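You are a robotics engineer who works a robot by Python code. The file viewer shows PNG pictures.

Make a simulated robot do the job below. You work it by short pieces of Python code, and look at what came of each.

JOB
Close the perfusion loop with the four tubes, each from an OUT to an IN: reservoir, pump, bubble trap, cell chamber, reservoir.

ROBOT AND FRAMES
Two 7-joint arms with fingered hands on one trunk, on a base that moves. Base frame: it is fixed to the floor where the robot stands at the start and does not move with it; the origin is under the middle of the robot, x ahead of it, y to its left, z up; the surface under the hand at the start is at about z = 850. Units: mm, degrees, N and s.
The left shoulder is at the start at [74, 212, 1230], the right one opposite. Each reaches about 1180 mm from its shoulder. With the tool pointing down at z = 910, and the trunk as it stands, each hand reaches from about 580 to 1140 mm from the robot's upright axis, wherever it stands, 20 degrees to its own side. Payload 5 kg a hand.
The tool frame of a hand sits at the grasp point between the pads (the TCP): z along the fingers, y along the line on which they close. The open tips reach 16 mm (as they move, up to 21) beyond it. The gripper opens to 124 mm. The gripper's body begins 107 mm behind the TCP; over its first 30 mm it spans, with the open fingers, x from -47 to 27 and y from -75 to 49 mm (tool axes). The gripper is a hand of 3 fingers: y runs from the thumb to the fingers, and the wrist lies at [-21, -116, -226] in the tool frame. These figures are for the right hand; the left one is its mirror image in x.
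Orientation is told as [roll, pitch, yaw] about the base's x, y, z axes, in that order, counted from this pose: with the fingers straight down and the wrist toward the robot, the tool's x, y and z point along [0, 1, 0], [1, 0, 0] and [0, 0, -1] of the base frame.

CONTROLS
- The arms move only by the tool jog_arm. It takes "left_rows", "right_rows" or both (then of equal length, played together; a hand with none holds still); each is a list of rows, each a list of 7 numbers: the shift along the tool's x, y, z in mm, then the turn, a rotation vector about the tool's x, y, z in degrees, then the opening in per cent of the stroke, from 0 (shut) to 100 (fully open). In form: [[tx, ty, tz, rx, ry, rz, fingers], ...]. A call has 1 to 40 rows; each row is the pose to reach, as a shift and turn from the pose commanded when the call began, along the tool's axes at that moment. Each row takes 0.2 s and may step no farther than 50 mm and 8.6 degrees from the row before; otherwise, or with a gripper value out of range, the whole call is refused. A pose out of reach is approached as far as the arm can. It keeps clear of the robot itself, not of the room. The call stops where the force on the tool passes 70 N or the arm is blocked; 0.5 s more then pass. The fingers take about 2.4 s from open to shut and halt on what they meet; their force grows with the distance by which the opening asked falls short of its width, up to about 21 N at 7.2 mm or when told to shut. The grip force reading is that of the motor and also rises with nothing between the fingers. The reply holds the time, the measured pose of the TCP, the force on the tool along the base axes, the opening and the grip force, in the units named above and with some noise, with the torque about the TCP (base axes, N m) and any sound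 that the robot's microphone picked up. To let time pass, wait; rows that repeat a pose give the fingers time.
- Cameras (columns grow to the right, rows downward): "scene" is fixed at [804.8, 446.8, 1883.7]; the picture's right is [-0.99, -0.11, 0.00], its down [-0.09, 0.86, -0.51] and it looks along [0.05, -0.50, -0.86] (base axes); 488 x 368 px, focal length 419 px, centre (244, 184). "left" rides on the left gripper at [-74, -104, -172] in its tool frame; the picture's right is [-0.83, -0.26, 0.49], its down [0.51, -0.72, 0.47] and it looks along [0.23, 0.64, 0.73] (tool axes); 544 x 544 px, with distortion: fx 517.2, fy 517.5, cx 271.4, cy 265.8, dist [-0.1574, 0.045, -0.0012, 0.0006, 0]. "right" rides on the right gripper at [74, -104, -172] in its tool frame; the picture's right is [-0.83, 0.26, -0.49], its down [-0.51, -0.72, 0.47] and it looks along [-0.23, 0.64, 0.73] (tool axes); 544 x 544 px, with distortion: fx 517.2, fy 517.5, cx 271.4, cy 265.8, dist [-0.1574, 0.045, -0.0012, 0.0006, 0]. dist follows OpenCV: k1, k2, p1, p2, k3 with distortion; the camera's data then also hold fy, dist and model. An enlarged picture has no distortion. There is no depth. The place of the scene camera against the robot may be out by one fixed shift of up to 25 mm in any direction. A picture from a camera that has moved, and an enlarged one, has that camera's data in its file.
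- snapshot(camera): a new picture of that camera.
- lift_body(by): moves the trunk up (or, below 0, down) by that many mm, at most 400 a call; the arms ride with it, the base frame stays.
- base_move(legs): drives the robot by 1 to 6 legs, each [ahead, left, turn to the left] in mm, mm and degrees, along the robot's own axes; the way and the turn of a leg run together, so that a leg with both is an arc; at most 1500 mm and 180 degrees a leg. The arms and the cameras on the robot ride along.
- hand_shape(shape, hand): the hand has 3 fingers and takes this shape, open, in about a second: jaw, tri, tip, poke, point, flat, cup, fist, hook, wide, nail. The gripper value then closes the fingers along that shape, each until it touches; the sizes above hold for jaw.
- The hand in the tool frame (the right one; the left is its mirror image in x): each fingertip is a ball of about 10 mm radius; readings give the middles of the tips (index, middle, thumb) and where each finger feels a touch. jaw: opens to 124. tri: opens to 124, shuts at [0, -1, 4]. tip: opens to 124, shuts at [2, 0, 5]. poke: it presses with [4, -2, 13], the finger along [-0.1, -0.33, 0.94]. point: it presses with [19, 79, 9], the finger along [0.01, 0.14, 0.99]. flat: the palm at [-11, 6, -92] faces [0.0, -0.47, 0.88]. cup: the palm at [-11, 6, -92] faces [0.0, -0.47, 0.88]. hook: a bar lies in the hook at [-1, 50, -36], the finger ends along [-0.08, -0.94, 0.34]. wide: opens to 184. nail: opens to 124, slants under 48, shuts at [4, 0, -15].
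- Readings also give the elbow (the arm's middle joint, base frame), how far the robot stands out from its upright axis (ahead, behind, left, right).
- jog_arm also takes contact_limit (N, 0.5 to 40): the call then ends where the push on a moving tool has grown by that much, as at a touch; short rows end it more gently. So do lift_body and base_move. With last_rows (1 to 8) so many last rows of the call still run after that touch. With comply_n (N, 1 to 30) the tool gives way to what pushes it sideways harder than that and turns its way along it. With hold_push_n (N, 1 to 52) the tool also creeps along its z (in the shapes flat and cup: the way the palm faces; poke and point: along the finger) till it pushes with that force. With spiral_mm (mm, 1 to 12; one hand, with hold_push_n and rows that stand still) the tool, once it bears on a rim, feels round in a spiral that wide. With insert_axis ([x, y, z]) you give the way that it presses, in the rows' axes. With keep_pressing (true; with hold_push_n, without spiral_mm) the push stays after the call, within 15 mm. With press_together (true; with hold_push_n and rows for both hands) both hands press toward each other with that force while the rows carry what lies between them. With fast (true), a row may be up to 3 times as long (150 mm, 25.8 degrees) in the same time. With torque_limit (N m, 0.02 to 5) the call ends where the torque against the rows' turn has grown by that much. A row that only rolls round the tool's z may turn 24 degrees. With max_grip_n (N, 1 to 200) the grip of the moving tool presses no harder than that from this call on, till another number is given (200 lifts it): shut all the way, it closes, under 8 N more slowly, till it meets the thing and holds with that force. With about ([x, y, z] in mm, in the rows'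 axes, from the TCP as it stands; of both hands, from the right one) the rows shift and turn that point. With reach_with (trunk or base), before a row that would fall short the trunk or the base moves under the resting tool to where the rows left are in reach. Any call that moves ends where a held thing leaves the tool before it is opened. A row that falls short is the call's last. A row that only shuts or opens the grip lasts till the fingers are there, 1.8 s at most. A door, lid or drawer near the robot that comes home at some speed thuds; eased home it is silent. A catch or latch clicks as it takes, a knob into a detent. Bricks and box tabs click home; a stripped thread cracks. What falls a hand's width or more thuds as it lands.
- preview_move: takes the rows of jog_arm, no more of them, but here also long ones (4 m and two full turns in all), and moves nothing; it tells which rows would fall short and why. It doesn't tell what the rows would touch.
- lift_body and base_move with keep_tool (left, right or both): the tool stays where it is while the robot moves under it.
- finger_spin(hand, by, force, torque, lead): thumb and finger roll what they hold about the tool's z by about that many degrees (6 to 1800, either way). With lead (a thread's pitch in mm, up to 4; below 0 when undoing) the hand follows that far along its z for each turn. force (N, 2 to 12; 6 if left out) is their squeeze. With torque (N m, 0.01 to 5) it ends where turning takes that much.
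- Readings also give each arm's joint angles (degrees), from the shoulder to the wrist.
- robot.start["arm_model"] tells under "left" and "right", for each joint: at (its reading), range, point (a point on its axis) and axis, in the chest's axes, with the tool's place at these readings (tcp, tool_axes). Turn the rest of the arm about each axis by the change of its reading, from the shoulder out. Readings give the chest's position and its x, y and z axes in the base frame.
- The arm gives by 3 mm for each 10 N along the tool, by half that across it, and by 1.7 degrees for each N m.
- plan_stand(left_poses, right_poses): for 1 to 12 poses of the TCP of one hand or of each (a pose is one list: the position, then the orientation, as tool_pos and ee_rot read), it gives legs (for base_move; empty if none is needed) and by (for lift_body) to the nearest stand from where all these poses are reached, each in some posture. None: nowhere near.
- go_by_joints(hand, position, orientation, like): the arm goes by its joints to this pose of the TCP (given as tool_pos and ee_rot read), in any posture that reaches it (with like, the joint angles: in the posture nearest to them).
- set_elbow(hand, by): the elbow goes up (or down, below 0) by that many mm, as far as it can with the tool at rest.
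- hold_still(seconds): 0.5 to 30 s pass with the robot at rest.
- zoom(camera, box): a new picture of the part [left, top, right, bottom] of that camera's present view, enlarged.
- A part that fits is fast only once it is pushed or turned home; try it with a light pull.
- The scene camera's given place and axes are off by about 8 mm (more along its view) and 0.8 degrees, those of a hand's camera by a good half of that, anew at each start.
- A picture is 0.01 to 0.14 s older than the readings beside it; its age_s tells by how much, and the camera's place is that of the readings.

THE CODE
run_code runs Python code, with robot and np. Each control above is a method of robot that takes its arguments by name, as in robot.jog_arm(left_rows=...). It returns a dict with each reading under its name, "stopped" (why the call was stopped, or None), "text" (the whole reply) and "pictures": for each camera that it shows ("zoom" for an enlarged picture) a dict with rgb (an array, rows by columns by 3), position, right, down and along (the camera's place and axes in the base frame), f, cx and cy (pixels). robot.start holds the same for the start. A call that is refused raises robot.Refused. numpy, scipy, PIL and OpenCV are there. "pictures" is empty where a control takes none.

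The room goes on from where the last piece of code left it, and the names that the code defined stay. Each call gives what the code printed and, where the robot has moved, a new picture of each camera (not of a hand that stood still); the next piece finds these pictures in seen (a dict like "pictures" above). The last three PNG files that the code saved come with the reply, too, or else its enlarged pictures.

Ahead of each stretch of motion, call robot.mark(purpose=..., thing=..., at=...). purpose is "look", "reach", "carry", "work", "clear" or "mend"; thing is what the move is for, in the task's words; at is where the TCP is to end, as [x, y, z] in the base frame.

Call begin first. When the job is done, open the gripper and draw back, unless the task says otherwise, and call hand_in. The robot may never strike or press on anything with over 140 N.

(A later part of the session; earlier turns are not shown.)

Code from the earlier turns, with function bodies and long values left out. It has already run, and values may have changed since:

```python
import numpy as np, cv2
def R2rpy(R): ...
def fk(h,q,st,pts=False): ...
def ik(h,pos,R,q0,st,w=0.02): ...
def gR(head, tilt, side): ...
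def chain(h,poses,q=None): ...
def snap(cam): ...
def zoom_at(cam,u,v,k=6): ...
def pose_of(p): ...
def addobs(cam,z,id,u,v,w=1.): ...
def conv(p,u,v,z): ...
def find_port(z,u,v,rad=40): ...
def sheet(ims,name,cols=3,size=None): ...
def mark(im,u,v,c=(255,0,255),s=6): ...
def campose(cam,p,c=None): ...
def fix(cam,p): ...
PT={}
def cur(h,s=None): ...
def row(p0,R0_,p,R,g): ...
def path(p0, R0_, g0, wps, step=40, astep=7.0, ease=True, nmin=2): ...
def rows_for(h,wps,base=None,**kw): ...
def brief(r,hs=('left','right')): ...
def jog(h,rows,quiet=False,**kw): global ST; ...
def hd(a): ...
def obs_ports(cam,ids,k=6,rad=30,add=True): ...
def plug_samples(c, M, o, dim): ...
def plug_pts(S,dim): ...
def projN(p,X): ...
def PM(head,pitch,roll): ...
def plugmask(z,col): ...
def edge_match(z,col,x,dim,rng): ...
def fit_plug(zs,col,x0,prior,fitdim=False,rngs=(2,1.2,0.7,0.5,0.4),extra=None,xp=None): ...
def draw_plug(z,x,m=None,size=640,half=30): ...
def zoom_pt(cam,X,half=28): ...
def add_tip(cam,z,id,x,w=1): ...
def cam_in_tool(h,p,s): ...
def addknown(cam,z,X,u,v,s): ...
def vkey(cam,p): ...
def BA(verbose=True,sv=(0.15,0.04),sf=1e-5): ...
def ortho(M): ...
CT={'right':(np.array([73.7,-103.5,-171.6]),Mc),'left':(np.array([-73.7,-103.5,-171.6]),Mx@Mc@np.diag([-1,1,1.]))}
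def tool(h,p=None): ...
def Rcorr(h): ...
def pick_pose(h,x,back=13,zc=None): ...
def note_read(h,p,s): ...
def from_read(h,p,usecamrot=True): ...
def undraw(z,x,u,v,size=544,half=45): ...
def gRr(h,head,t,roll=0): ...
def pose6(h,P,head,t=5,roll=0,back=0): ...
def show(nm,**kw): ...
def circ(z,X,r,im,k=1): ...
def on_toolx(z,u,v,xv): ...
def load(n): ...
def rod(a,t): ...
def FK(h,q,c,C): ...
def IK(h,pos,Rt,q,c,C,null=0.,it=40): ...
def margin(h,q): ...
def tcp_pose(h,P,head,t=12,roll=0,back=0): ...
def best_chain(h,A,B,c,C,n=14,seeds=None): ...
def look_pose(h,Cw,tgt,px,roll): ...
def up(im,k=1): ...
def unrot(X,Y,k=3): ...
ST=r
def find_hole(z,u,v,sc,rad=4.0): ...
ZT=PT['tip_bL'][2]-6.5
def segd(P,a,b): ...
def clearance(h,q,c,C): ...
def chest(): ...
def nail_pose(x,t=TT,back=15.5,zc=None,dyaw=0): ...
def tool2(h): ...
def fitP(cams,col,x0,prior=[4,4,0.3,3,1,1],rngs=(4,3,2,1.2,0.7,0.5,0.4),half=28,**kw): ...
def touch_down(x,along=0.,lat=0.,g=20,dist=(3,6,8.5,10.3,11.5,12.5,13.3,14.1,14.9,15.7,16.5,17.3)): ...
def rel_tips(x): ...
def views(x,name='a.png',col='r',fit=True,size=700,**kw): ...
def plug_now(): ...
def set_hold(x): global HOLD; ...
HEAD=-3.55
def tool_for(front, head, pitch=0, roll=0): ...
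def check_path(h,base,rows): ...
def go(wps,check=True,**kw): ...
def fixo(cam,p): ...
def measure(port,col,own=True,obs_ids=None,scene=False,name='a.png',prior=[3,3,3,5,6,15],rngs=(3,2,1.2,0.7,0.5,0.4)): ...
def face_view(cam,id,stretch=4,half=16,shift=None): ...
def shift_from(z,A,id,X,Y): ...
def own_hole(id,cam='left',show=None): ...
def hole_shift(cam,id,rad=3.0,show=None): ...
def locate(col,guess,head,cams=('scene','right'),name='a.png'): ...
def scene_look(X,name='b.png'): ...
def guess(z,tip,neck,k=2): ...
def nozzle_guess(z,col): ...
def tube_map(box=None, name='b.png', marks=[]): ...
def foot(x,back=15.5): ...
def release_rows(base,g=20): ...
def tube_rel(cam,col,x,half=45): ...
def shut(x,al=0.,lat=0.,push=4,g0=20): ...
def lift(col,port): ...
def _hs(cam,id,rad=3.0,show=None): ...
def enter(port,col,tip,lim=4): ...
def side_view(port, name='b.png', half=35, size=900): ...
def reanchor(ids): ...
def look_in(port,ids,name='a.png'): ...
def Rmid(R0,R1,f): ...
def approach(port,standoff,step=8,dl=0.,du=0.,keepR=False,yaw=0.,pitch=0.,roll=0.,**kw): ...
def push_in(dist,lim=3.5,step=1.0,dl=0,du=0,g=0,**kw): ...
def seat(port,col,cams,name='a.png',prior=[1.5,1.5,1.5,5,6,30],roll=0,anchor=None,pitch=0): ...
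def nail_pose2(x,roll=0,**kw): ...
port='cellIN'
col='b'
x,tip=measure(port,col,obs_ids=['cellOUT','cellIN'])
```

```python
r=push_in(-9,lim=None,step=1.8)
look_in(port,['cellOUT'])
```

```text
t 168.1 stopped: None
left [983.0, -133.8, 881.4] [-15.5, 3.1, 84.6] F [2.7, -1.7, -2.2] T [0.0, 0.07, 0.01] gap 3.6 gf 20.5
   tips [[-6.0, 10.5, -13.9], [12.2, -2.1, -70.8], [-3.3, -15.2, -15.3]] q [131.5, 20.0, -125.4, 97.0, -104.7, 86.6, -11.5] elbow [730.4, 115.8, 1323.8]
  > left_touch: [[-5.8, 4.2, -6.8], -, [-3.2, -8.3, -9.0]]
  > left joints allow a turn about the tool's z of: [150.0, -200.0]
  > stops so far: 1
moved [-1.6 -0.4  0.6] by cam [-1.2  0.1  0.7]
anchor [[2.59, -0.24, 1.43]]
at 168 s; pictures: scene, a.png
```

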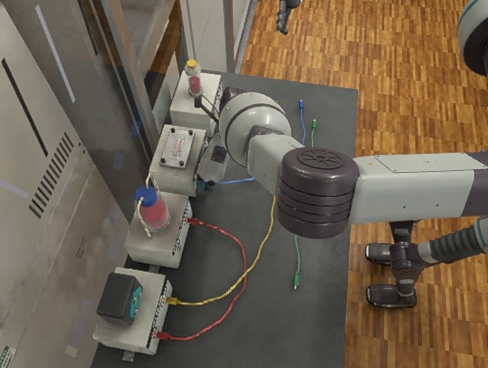

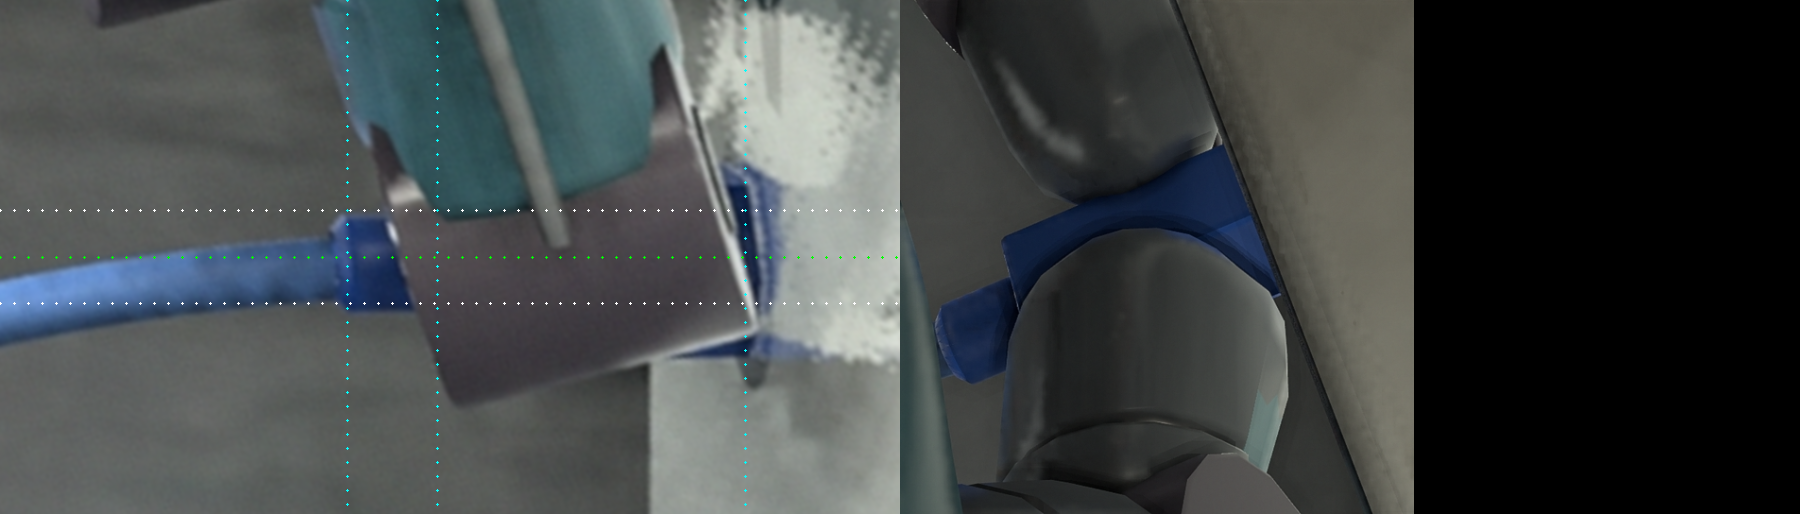

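```python
base=tool2('left'); p0,R=base
robot.mark(purpose='clear',thing='blue tube plug in cell chamber IN',at=(p0+[-14,0,22]).tolist())
r=jog('left',release_rows(base),max_grip_n=5)
tube_map(None,'c.png')
zz=scene_look(np.array([722,-465,0.])); g,h0=nozzle_guess(zz,'b'); XP=locate('b',g,h0,cams=('scene',))
```

```text
t 170.4 stopped: None
left [982.7, -132.3, 880.6] [-15.6, 3.1, 84.7] F [0.2, 0.4, -0.3] T [0.01, 0.0, 0.0] gap 23.2 gf 0.1
   tips [[-5.0, 22.7, -13.9], [11.2, -5.2, -56.6], [-3.3, -23.0, -15.8]] q [131.6, 20.1, -125.4, 97.1, -104.7, 86.6, -11.5] elbow [729.8, 117.1, 1321.2]
  > left_mean force: [-0.36, -0.43, -0.11]
  > right_mean force: [0.04, -0.19, -0.05]
  > left joints allow a turn about the tool's z of: [150.0, -200.0]
  > stops so far: 1
guess [ 725.7 -458.3  855.1] [ 727.2 -478.   855.1] -85.7
plug [726.55, -470.67, 854.57, -84.72, 0.51, -1.09] rm 0.69 [88]
at 170 s; pictures: scene, left, c.png, b.png, a.png
```

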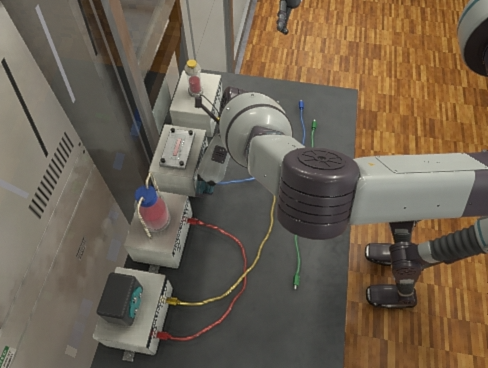

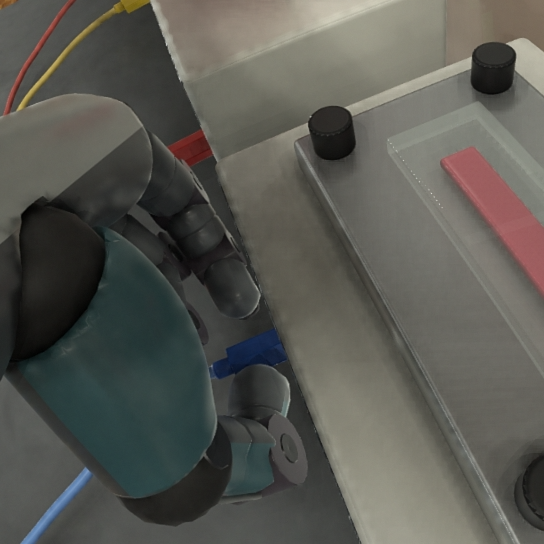

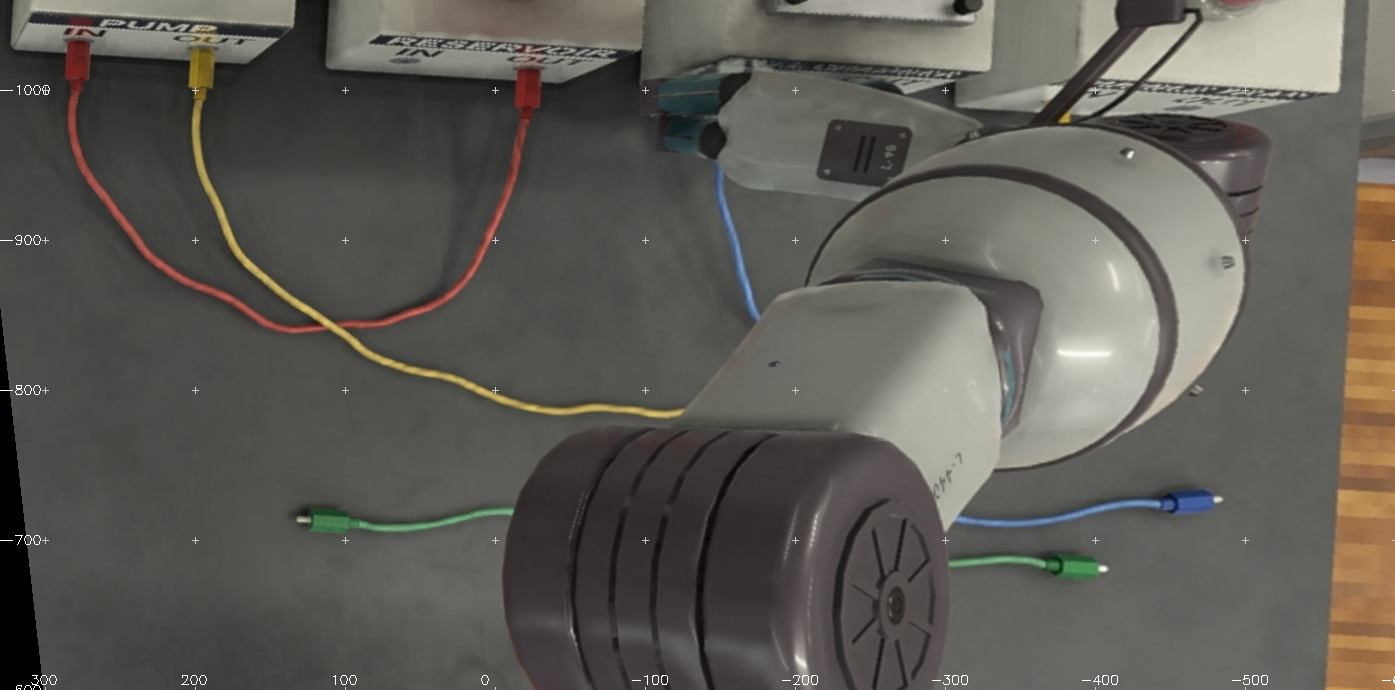

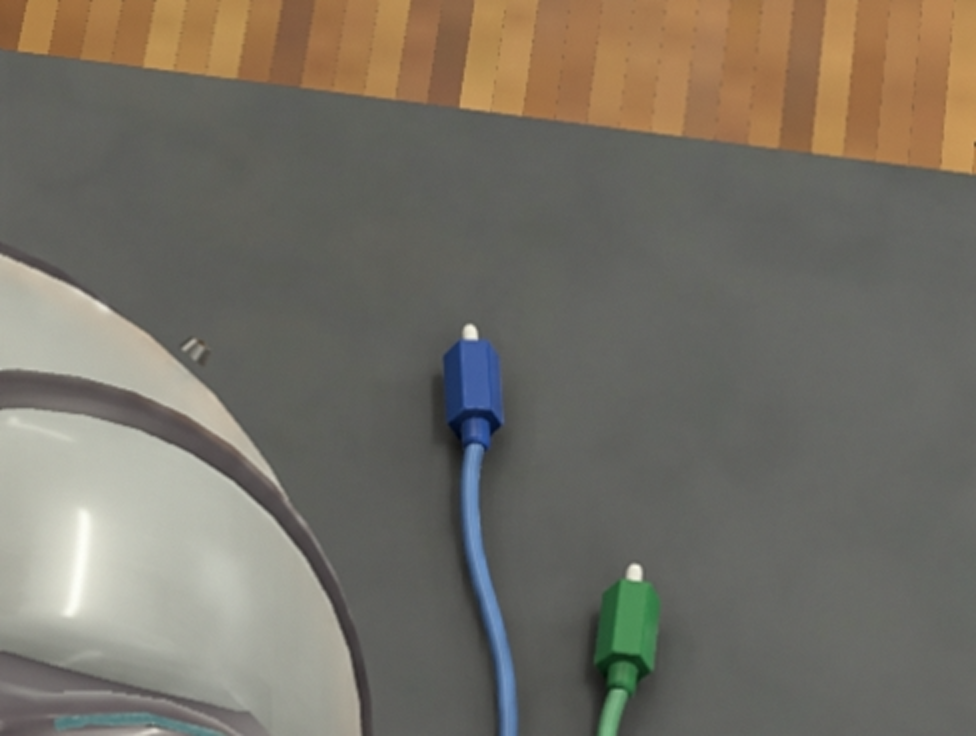

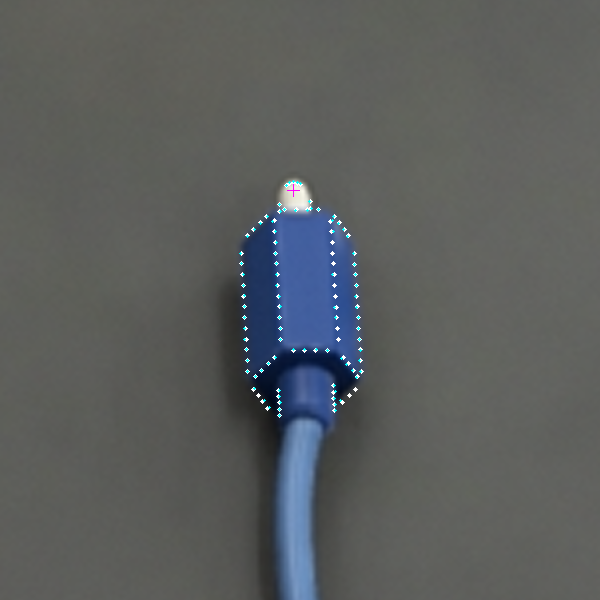

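```python
XP[2]=ZT+6.5; XP[4]=0; XP[5]=0
base=tool2('left'); p0,R=base
tcp,Rp=nail_pose2(XP,-1); print(tcp)
wps=[(p0+[-14,0,22],R,20),(p0+[-58,-22,56],Rmid(R,Rp,0.07),20),(np.array([810,-300,945]),Rmid(R,Rp,0.58),20),(tcp+[10,32,60],Rmid(R,Rp,0.96),20),(tcp+[0,1,33],Rp,20),(tcp+[0,0,10],Rp,20)]
rows=rows_for('left',wps,base=base,step=36,astep=7); check_path('left',base,rows); print(robot.preview_move(left_rows=rows)['text'])
for roll in (0,-5,-10,-15):
    p,R_=tool_for(PT['bubOUT']+2*hd(HEAD),HEAD,1.5,roll)
    q,e,P=IK('left',p,R_,np.array([118.0, 3.3, -105.7, 80.9, -107.5, 102.6, -10.6]),*chest()); print(roll,np.round(q),e,round(margin('left',q)),clearance('left',q,*chest()),(p+R_@CT['left'][0]).round(),P[5].round())
tpR,tRR=cur('right'); print([(tpR+tRR@t).round() for t in ST['right_fingertips']])
```

```text
[ 725.8 -456.3  845.9]
rows 17 clear {'wrist': 150, 'cam': 122, 'bulb': 161, 'flange': 173} margin 17 elbow y max 132 q end [ 131.    0. -124.  121. -137.   70.  -29.]
every row is in reach
left fingertips at the last pose, as now bent (base frame): [[749.0, -455.0, 873.0], [719.0, -428.0, 909.0], [703.0, -456.0, 875.0]]
0 [ 117.   -9. -107.   67. -107.  106.  -13.] 0.19117280834732242 9 {'wrist': 131, 'cam': 111, 'bulb': 110, 'flange': 107} [ 987. -529. 1065.] [ 881. -533. 1094.]
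-5 [ 116.   -6. -105.   71. -107.  103.  -12.] 0.0864289341333508 12 {'wrist': 120, 'cam': 97, 'bulb': 113, 'flange': 99} [ 988. -513. 1073.] [ 882. -515. 1103.]
-10 [ 116.   -4. -103.   74. -107.  100.  -11.] 0.03926766403867519 15 {'wrist': 110, 'cam': 83, 'bulb': 117, 'flange': 92} [ 989. -497. 1080.] [ 883. -495. 1110.]
-15 [ 115.   -1. -102.   76. -107.   96.  -10.] 0.023411413599070955 19 {'wrist': 100, 'cam': 69, 'bulb': 123, 'flange': 85} [ 990. -480. 1086.] [ 884. -476. 1116.]
[array([ 814., -655.,  992.]), array([ 794., -652.,  976.]), array([ 727., -687., 1100.])]
at 170 s; pictures: scene
```

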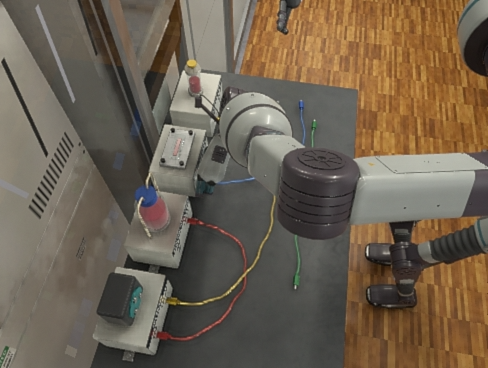

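```python
robot.mark(purpose='reach',thing='blue tube plug for bubble trap OUT',at=tcp.tolist())
r=go(wps,step=36,astep=7)
x=views(XP,col='b'); print(x, rel_tips(x))
```

```text
rows 17 clear {'wrist': 150, 'cam': 122, 'bulb': 161, 'flange': 173} margin 17 elbow y max 132 q end [ 131.    0. -124.  121. -137.   70.  -29.]
t 174.3 stopped: None
left [726.9, -457.3, 858.9] [-18.1, 1.2, 5.4] F [0.1, -0.1, -1.0] T [-0.02, -0.03, -0.03] gap 23.3 gf 0.1
   tips [[-5.0, 22.7, -13.9], [11.2, -5.2, -56.6], [-3.3, -23.0, -15.8]] q [126.2, 3.8, -118.9, 121.4, -138.4, 74.4, -34.6] elbow [753.5, -19.1, 1283.5]
  > left joints allow a turn about the tool's z of: [40.0, -260.0]
  > stops so far: 1
plug [725.44, -470.72, 854.99, -84.58, -0.64, -0.2] sd [0.17, 0.05, 0.3, 0.26, 0.44, 0.42] rm 0.31 [78]
[ 725.4 -470.7  855.   -84.6   -0.6   -0.2] [array([-13.6,  24.5,  18.4]), array([-42.8,  -2.7,  54.1]), array([-15.9, -21.1,  20.5])]
at 174 s; pictures: scene, left, a.png
```

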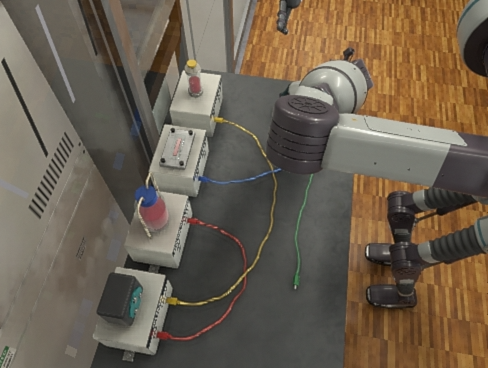

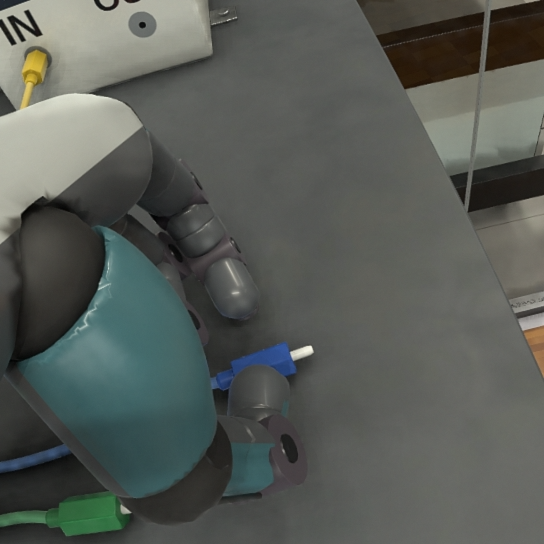

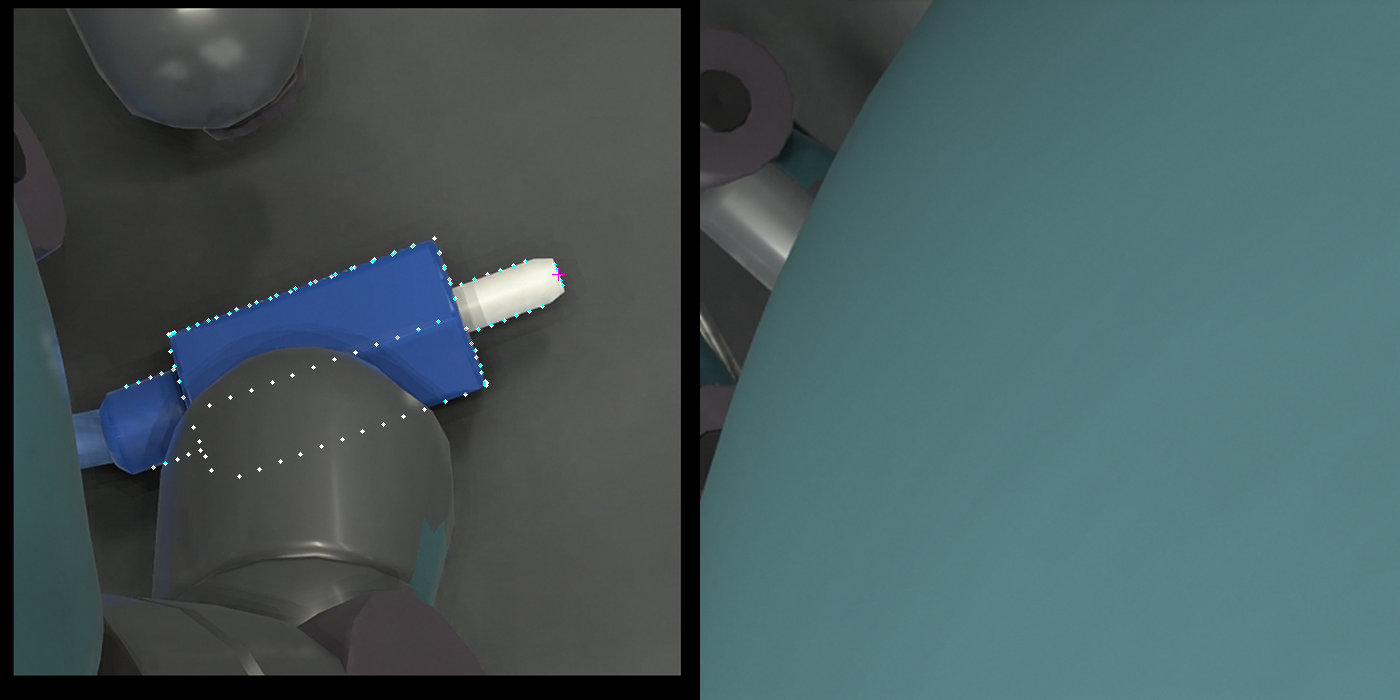

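```python
r=touch_down(x,-1.9,-1.7,dist=(4,7.5,10,11.7,12.8,13.7,14.5,15.3,16.1,16.9,17.7,18.5))
x=views(x,col='b'); print(x, rel_tips(x))
```

```text
t 176.7 stopped: stopped in row 10 (left hand): the force on the tool changed by as much as was asked; the commanded pose now lies on the row's line, as far along as the tool got
left [723.1, -454.6, 845.3] [-18.2, 1.2, 5.5] F [-0.6, 0.2, 0.4] T [-0.01, 0.01, 0.01] gap 25.9 gf 0.0
   tips [[-5.4, 22.3, -15.8], [11.2, -5.2, -56.6], [-1.8, -23.6, -15.8]] q [124.9, 3.7, -119.9, 121.3, -140.0, 74.6, -33.9] elbow [755.0, -20.9, 1272.9]
  > left joints allow a turn about the tool's z of: [170.0, -260.0]
  > stops so far: 1
  > stopped in row 10 (left hand): the force on the tool changed by as much as was asked; the commanded pose now lies on the row's line, as far along as the tool got
plug [725.87, -470.2, 854.95, -84.15, -0.91, 3.41] sd [0.15, 0.07, 0.25, 0.42, 0.67, 0.41] rm 0.65 [99]
[ 725.9 -470.2  854.9  -84.1   -0.9    3.4] [array([-16.6,  21. ,   6.3]), array([-45.7,  -5.6,  40. ]), array([-20.2, -24.9,   6.2])]
at 177 s; pictures: scene, left, a.png
```

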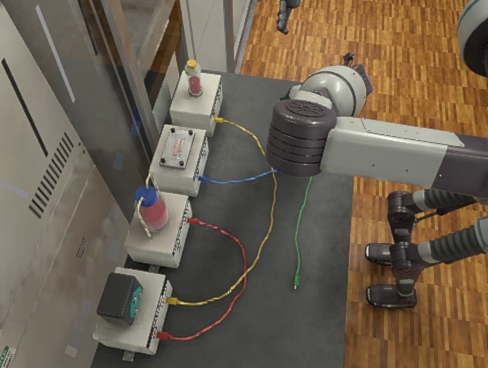

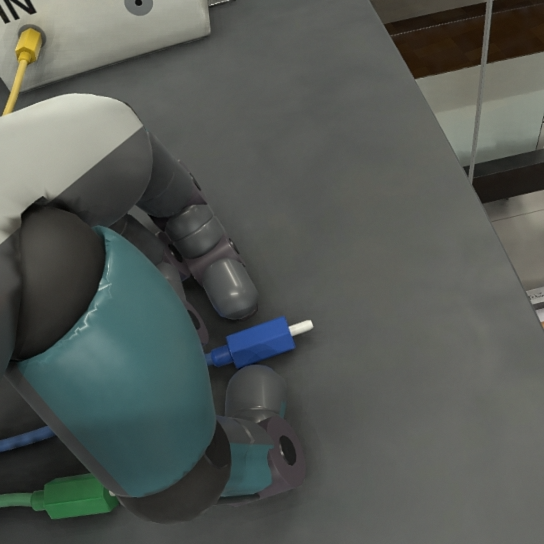

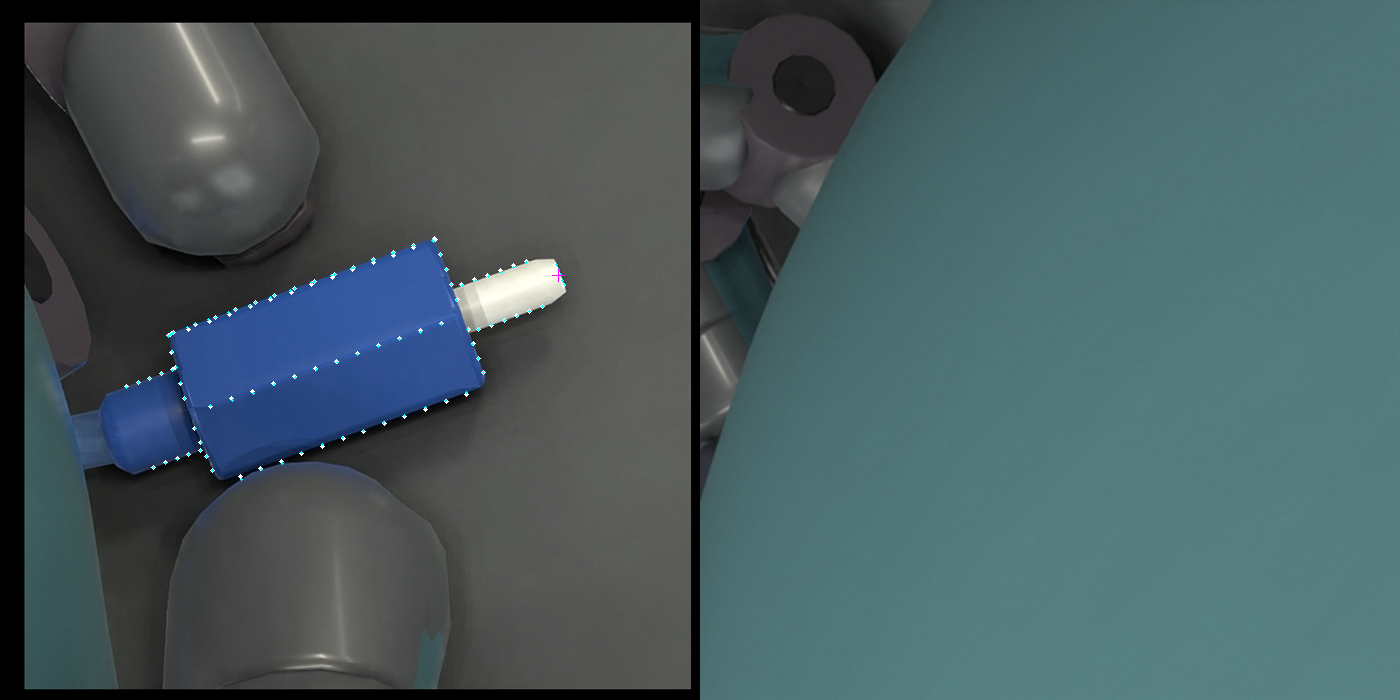

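```python
r=shut(x,1.2,1.5,push=4,g0=20)
x=views(x,col='b',prior=[3,3,2,6,8,20]); set_hold(x); print(x, rel_tips(x))
```

```text
t 178.4 stopped: None
left [724.5, -455.3, 844.5] [-18.2, 1.2, 5.5] F [0.1, -0.7, 2.3] T [0.01, -0.03, 0.01] gap 10.3 gf 4.7
   tips [[-6.1, 13.1, -14.0], [11.2, -5.2, -56.6], [-2.6, -18.2, -17.1]] q [124.8, 3.5, -119.9, 120.9, -140.1, 74.5, -34.0] elbow [755.2, -21.8, 1269.7]
  > left_mean force: [-0.45, 0.38, 3.99]
  > left_touch: [[-1.4, 11.4, -8.7], -, [-0.2, -9.7, -10.6]]
  > right_mean force: [0.03, -0.31, -0.12]
  > left joints allow a turn about the tool's z of: [170.0, -260.0]
  > stops so far: 1
plug [723.73, -470.74, 855.31, -85.68, -2.56, 2.96] sd [0.27, 0.09, 0.47, 0.62, 1.03, 0.47] rm 0.6 [87]
in tool: front [-17.52, -1.44, -4.81] t_eff 20.8 yaw -1.3
[ 723.7 -470.7  855.3  -85.7   -2.6    3. ] [array([-14.3,  14.3,   4.2]), array([-45.1,  -3.9,  38.3]), array([-17.9, -17. ,   6.6])]
at 178 s; pictures: scene, left, a.png
```

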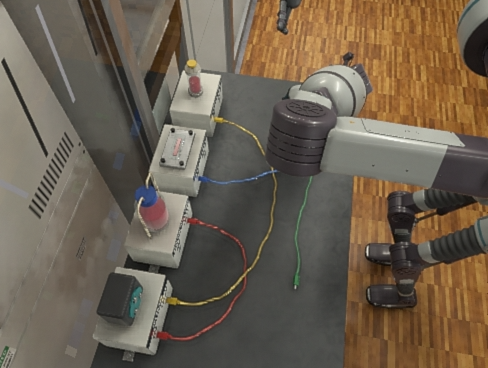

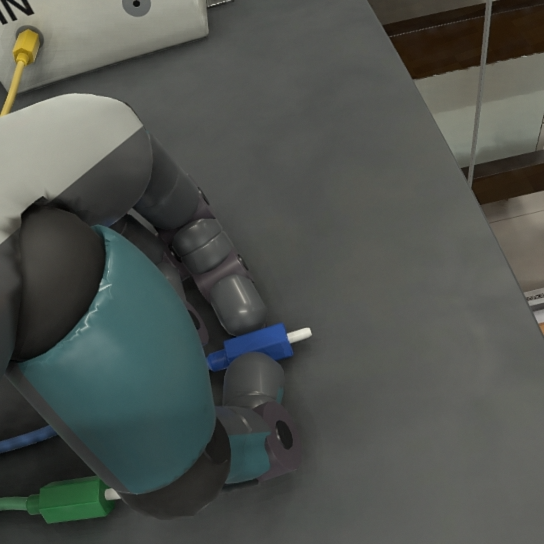

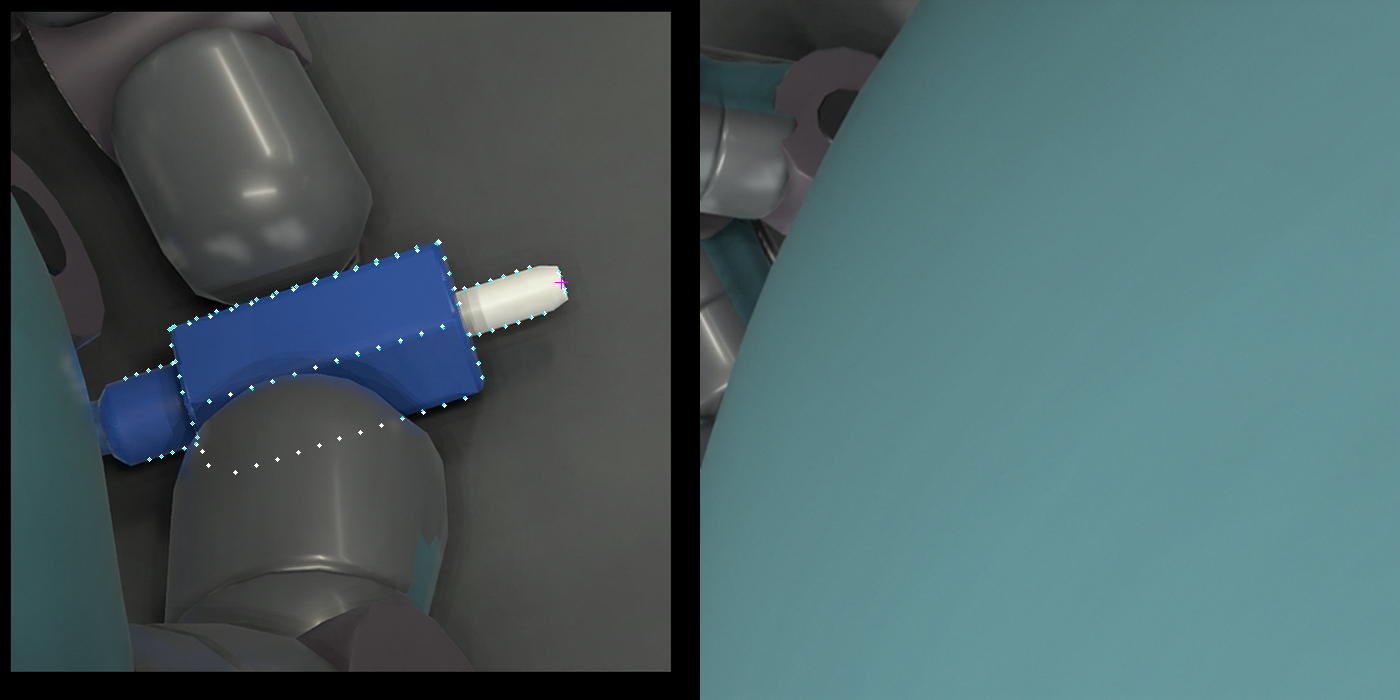

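```python
port='bubOUT'; col='b'
x=lift(col,port); print(x)
roll=-8
wps=[tool_for([780,-474,893],-62,0,-3)+(0,),tool_for([850,-460,895],-35,-1,-5)+(0,),tool_for([910,-433,892],-12,-2,roll)+(0,),tool_for(PT[port]-(9+22)*hd(HEAD),HEAD,-2,roll)+(0,)]
base=tool2('left'); rows=rows_for('left',wps,base=base,step=24,astep=6.5); check_path('left',base,rows); print(robot.preview_move(left_rows=rows)['text'])
```

```text
t 179.9 stopped: None
left [724.9, -455.1, 871.0] [-18.2, 1.2, 5.5] F [0.4, 0.2, 0.2] T [0.0, -0.01, 0.0] gap 5.1 gf 3.1
   tips [[-5.3, 10.6, -14.0], [12.1, -3.8, -64.2], [-3.3, -15.7, -15.7]] q [126.9, 4.4, -117.9, 122.4, -137.4, 75.0, -35.1] elbow [755.4, -15.7, 1290.3]
  > left_touch: [[-1.9, 4.4, -8.5], -, [-4.4, -9.6, -11.0]]
  > left joints allow a turn about the tool's z of: [180.0, -260.0]
  > stops so far: 1
plug [724.65, -470.42, 877.72, -84.83, 4.81, -2.14] sd [0.33, 0.06, 0.59, 0.31, 0.46, 0.99] rm 0.59 [68]
in tool: front [-17.13, -0.56, -2.07] t_eff 13.4 yaw -0.6
[array([-14.4,  11.2,   8.6]), array([-42.8,  -2.6,  53.7]), array([-16.5, -15.1,  10.4])]
[ 724.7 -470.4  877.7  -84.8    4.8   -2.1]
rows 16 clear {'wrist': 130, 'cam': 96, 'bulb': 130, 'flange': 115} margin 14 elbow y max -19 q end [ 119.   -4. -106.   76. -100.  101.   -8.]
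every row is in reach
left fingertips at the last pose, as now bent (base frame): [[938.0, -412.0, 897.0], [910.0, -419.0, 944.0], [933.0, -438.0, 902.0]]
at 180 s; pictures: scene, left, a.png
```

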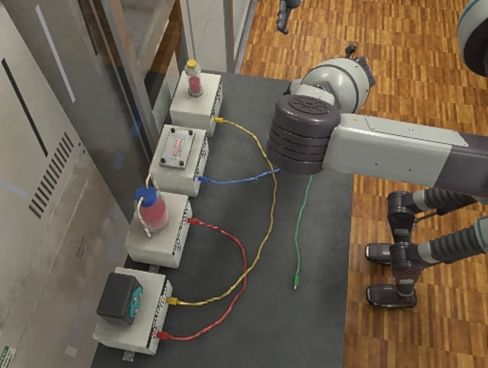

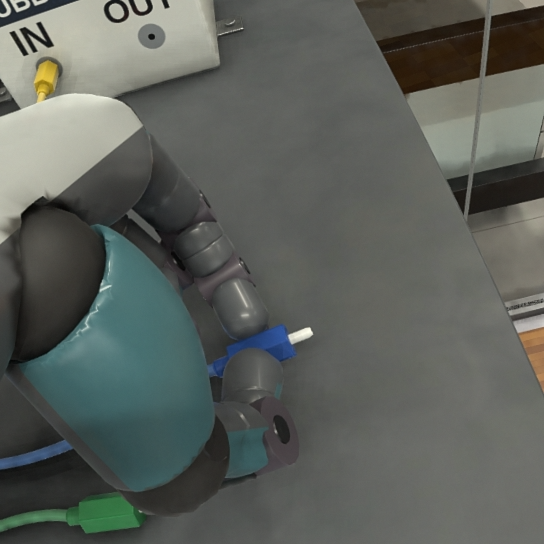

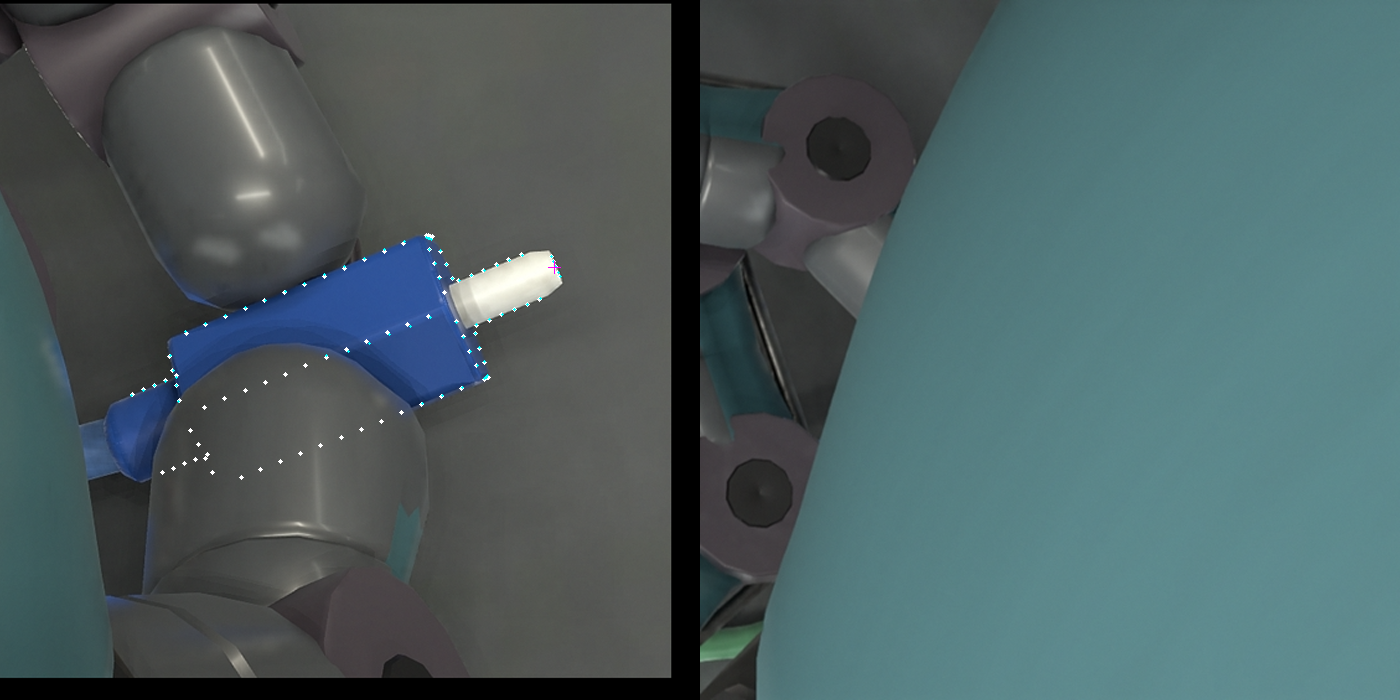

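```python
wps=[tool_for([780,-474,893],-62,4,-3)+(0,),tool_for([850,-460,895],-35,3.5,-5)+(0,),tool_for([910,-433,892],-12,3,roll)+(0,),tool_for(PT[port]-(9+22)*hd(HEAD)+[0,0,-0.5],HEAD,2.5,roll)+(0,)]
r=go(wps,step=24,astep=6.5,max_grip_n=10)
x,tip=measure(port,col,obs_ids=['bubOUT'])
```

```text
rows 15 clear {'wrist': 142, 'cam': 105, 'bulb': 136, 'flange': 126} margin 14 elbow y max -18 q end [ 118.   -4. -106.   79. -105.  101.   -4.]
t 183.3 stopped: None
left [935.7, -424.0, 880.8] [-16.0, 7.8, 86.4] F [-0.6, -0.2, 0.5] T [0.02, -0.01, -0.02] gap 3.9 gf 4.5
   tips [[-5.3, 10.6, -14.0], [11.7, -3.2, -71.1], [-3.7, -15.6, -15.3]] q [113.4, -3.1, -100.3, 78.0, -111.3, 106.0, -6.2] elbow [751.9, -82.9, 1187.9]
  > left_touch: [[-1.5, 3.5, -7.9], -, [-1.9, -8.0, -9.9]]
  > left joints allow a turn about the tool's z of: [210.0, -220.0]
  > stops so far: 1
obs shifts [([0.92, -0.35, 0.07], np.float64(5.0))]
own shift [0.51, -0.63, -0.2] 0.0
tip (ahead,left,up) from hole [-19.28, -2.77, 0.13] yaw 1.6 pitch 2.2 roll -9.8 sd [0.05, 0.07, 0.08, 0.25, 0.3, 0.78] rm 0.6 [55, 22]
in tool: front [-18.27, -1.51, -4.24] t_eff 13.6 yaw 1.3
at 183 s; pictures: scene, left, a.png
```

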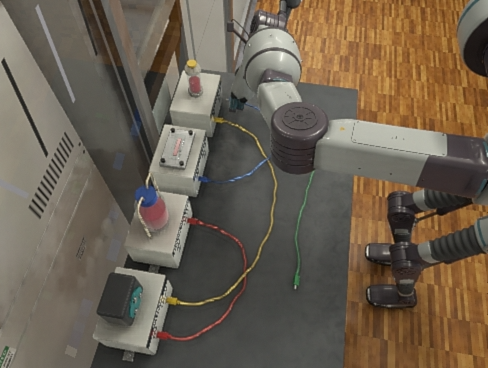

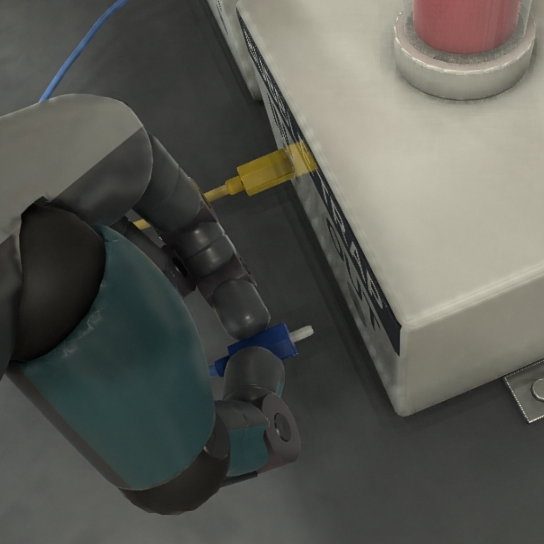

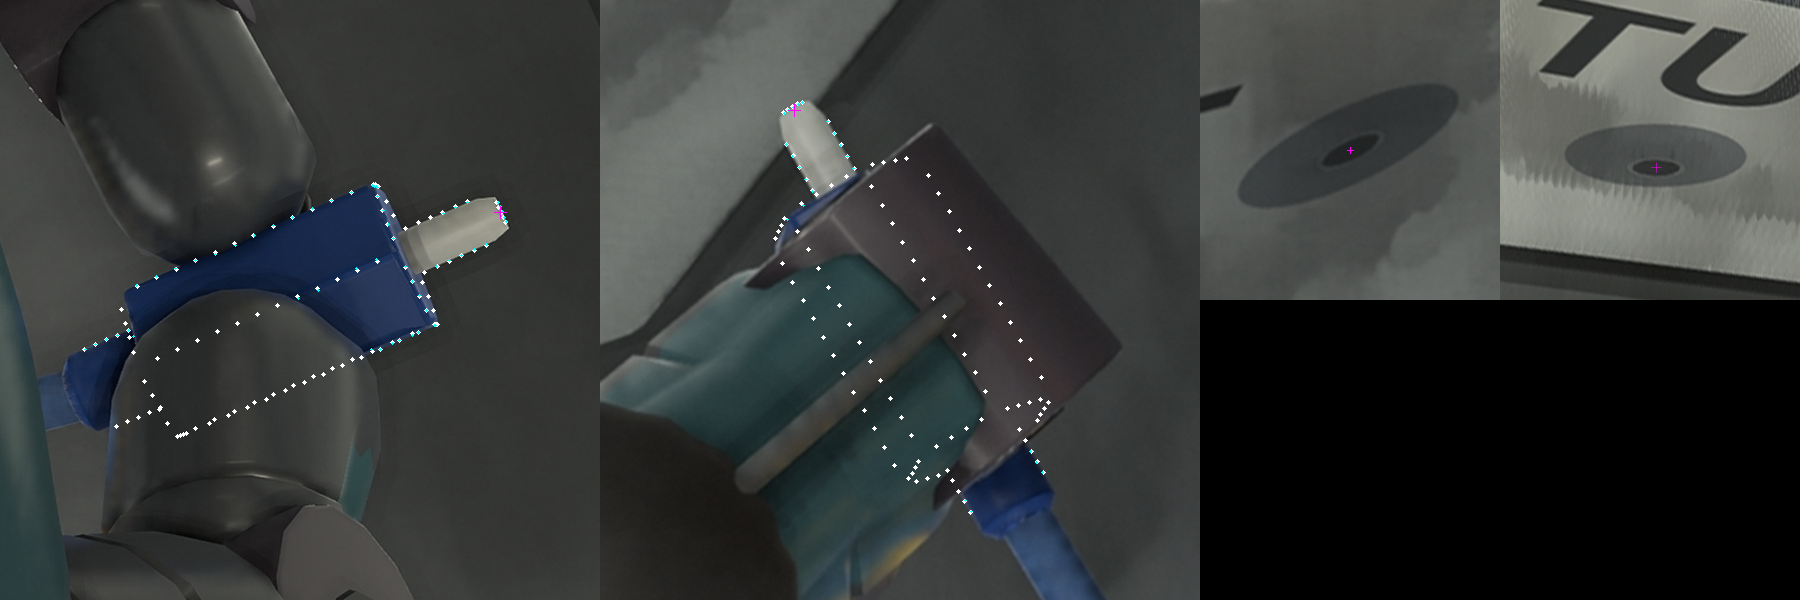

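```python
r=approach(port,11,yaw=0,pitch=1.5,roll=-8)
x,tip=measure(port,col,obs_ids=['bubOUT']); side_view(port,'b.png');
```

```text
t 184.6 stopped: None
left [943.0, -423.3, 882.2] [-15.0, 8.3, 84.9] F [-0.2, -0.4, 0.1] T [-0.02, -0.01, 0.01] gap 3.9 gf 4.1
   tips [[-5.3, 10.6, -14.0], [11.1, -3.2, -68.9], [-3.7, -15.6, -15.3]] q [113.7, -2.5, -100.1, 77.6, -111.2, 104.8, -8.9] elbow [755.2, -79.3, 1191.3]
  > left_touch: [[-2.9, 3.9, -7.8], -, [-2.2, -7.5, -10.3]]
  > left joints allow a turn about the tool's z of: [210.0, -230.0]
  > stops so far: 1
obs shifts [([0.82, -0.32, 0.06], np.float64(4.9))]
own shift [0.03, -1.06, -0.43] 0.0
tip (ahead,left,up) from hole [-11.2, -0.4, 1.53] yaw -0.4 pitch 2.0 roll -10.8 sd [0.05, 0.07, 0.08, 0.25, 0.29, 0.67] rm 0.56 [48, 19]
in tool: front [-18.22, -0.84, -3.08] t_eff 12.9 yaw 0.8
at 185 s; pictures: scene, left, a.png, b.png
```

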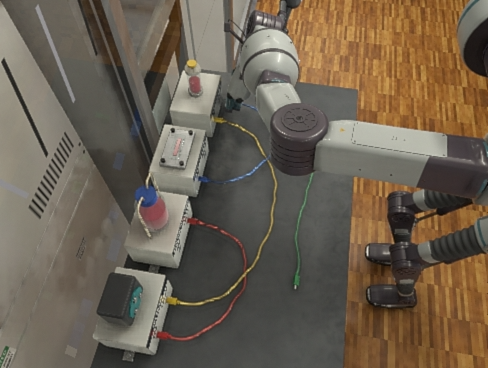

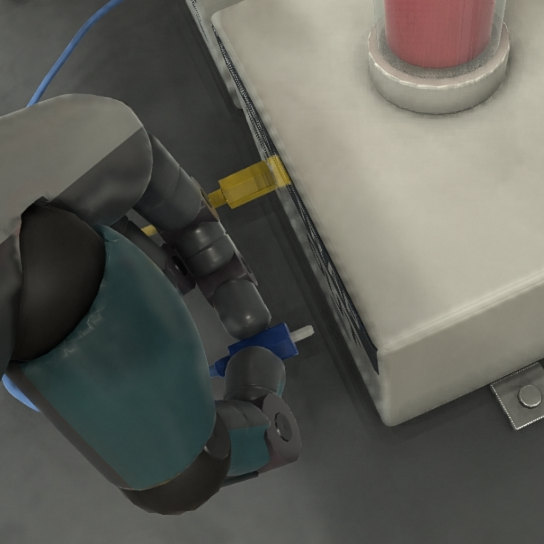

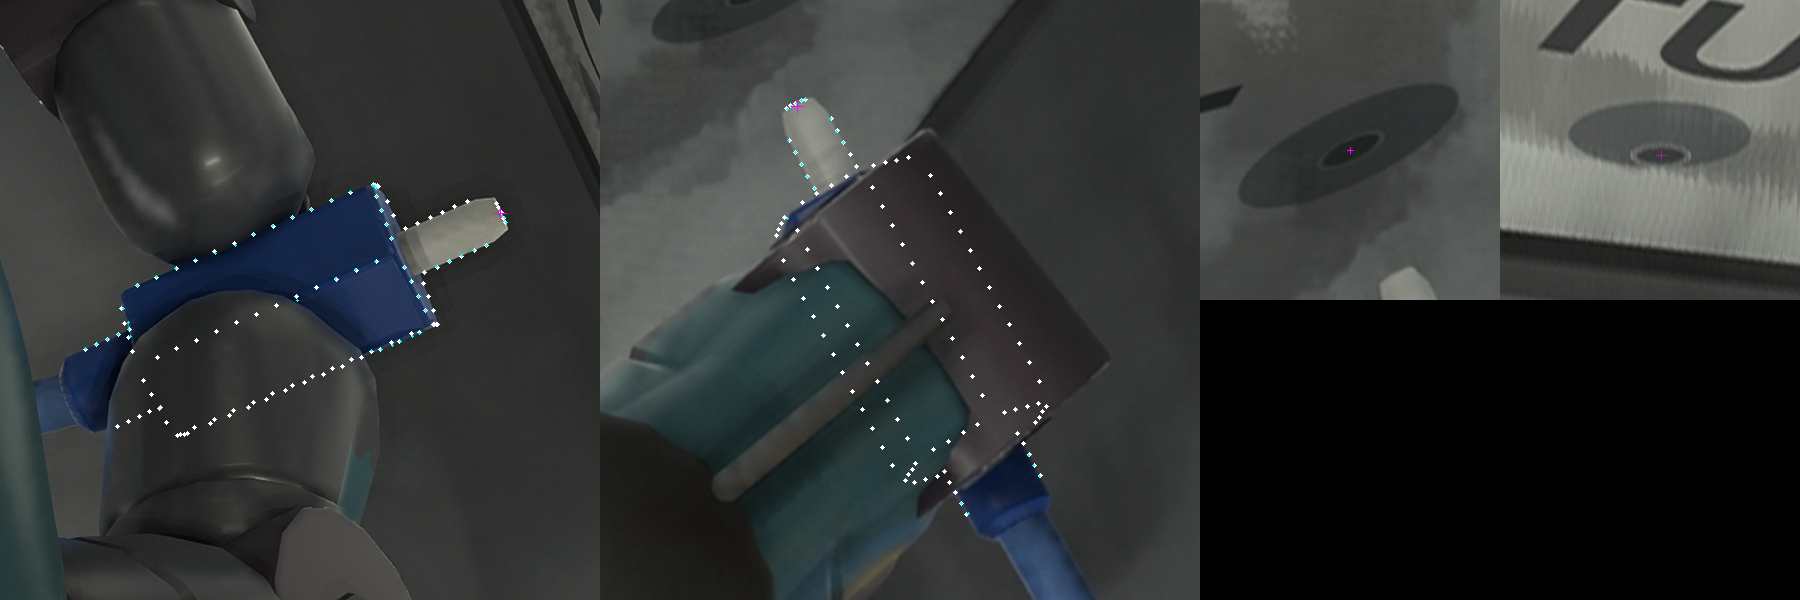

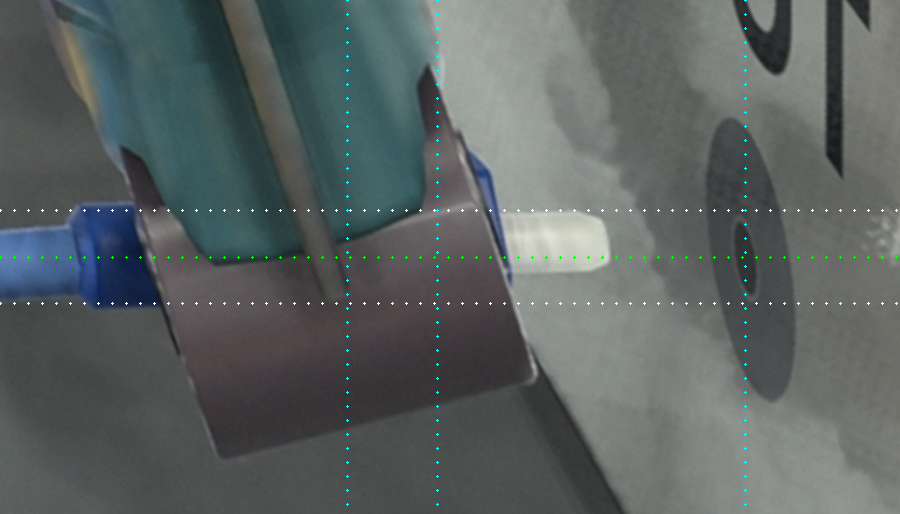

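```python
r=enter(port,col,tip)
look_in(port,['cellOUT'])
```

```text
t 187.4 stopped: stopped in row 11 (left hand): the force on the tool changed by as much as was asked; the commanded pose now lies on the row's line, as far along as the tool got
left [957.7, -421.8, 880.8] [-15.1, 8.3, 84.9] F [-0.4, -1.5, -0.7] T [0.0, 0.0, -0.02] gap 4.2 gf 10.3
   tips [[-5.3, 10.6, -14.0], [12.3, -2.9, -71.0], [-3.2, -15.7, -15.8]] q [113.7, -3.0, -100.4, 74.9, -111.6, 103.8, -10.9] elbow [752.0, -82.0, 1194.8]
  > left_touch: [[-2.0, 4.5, -7.7], -, [-3.8, -8.8, -8.8]]
  > left joints allow a turn about the tool's z of: [210.0, -230.0]
  > stops so far: 1
  > stopped in row 11 (left hand): the force on the tool changed by as much as was asked; the commanded pose now lies on the row's line, as far along as the tool got
moved [14.6  2.4 -1.4] by cam [13.6 -0.2 -0.9] standoff was 11.2
anchor [[0.57, -2.14, -5.24]]
at 187 s; pictures: scene, left, a.png
```

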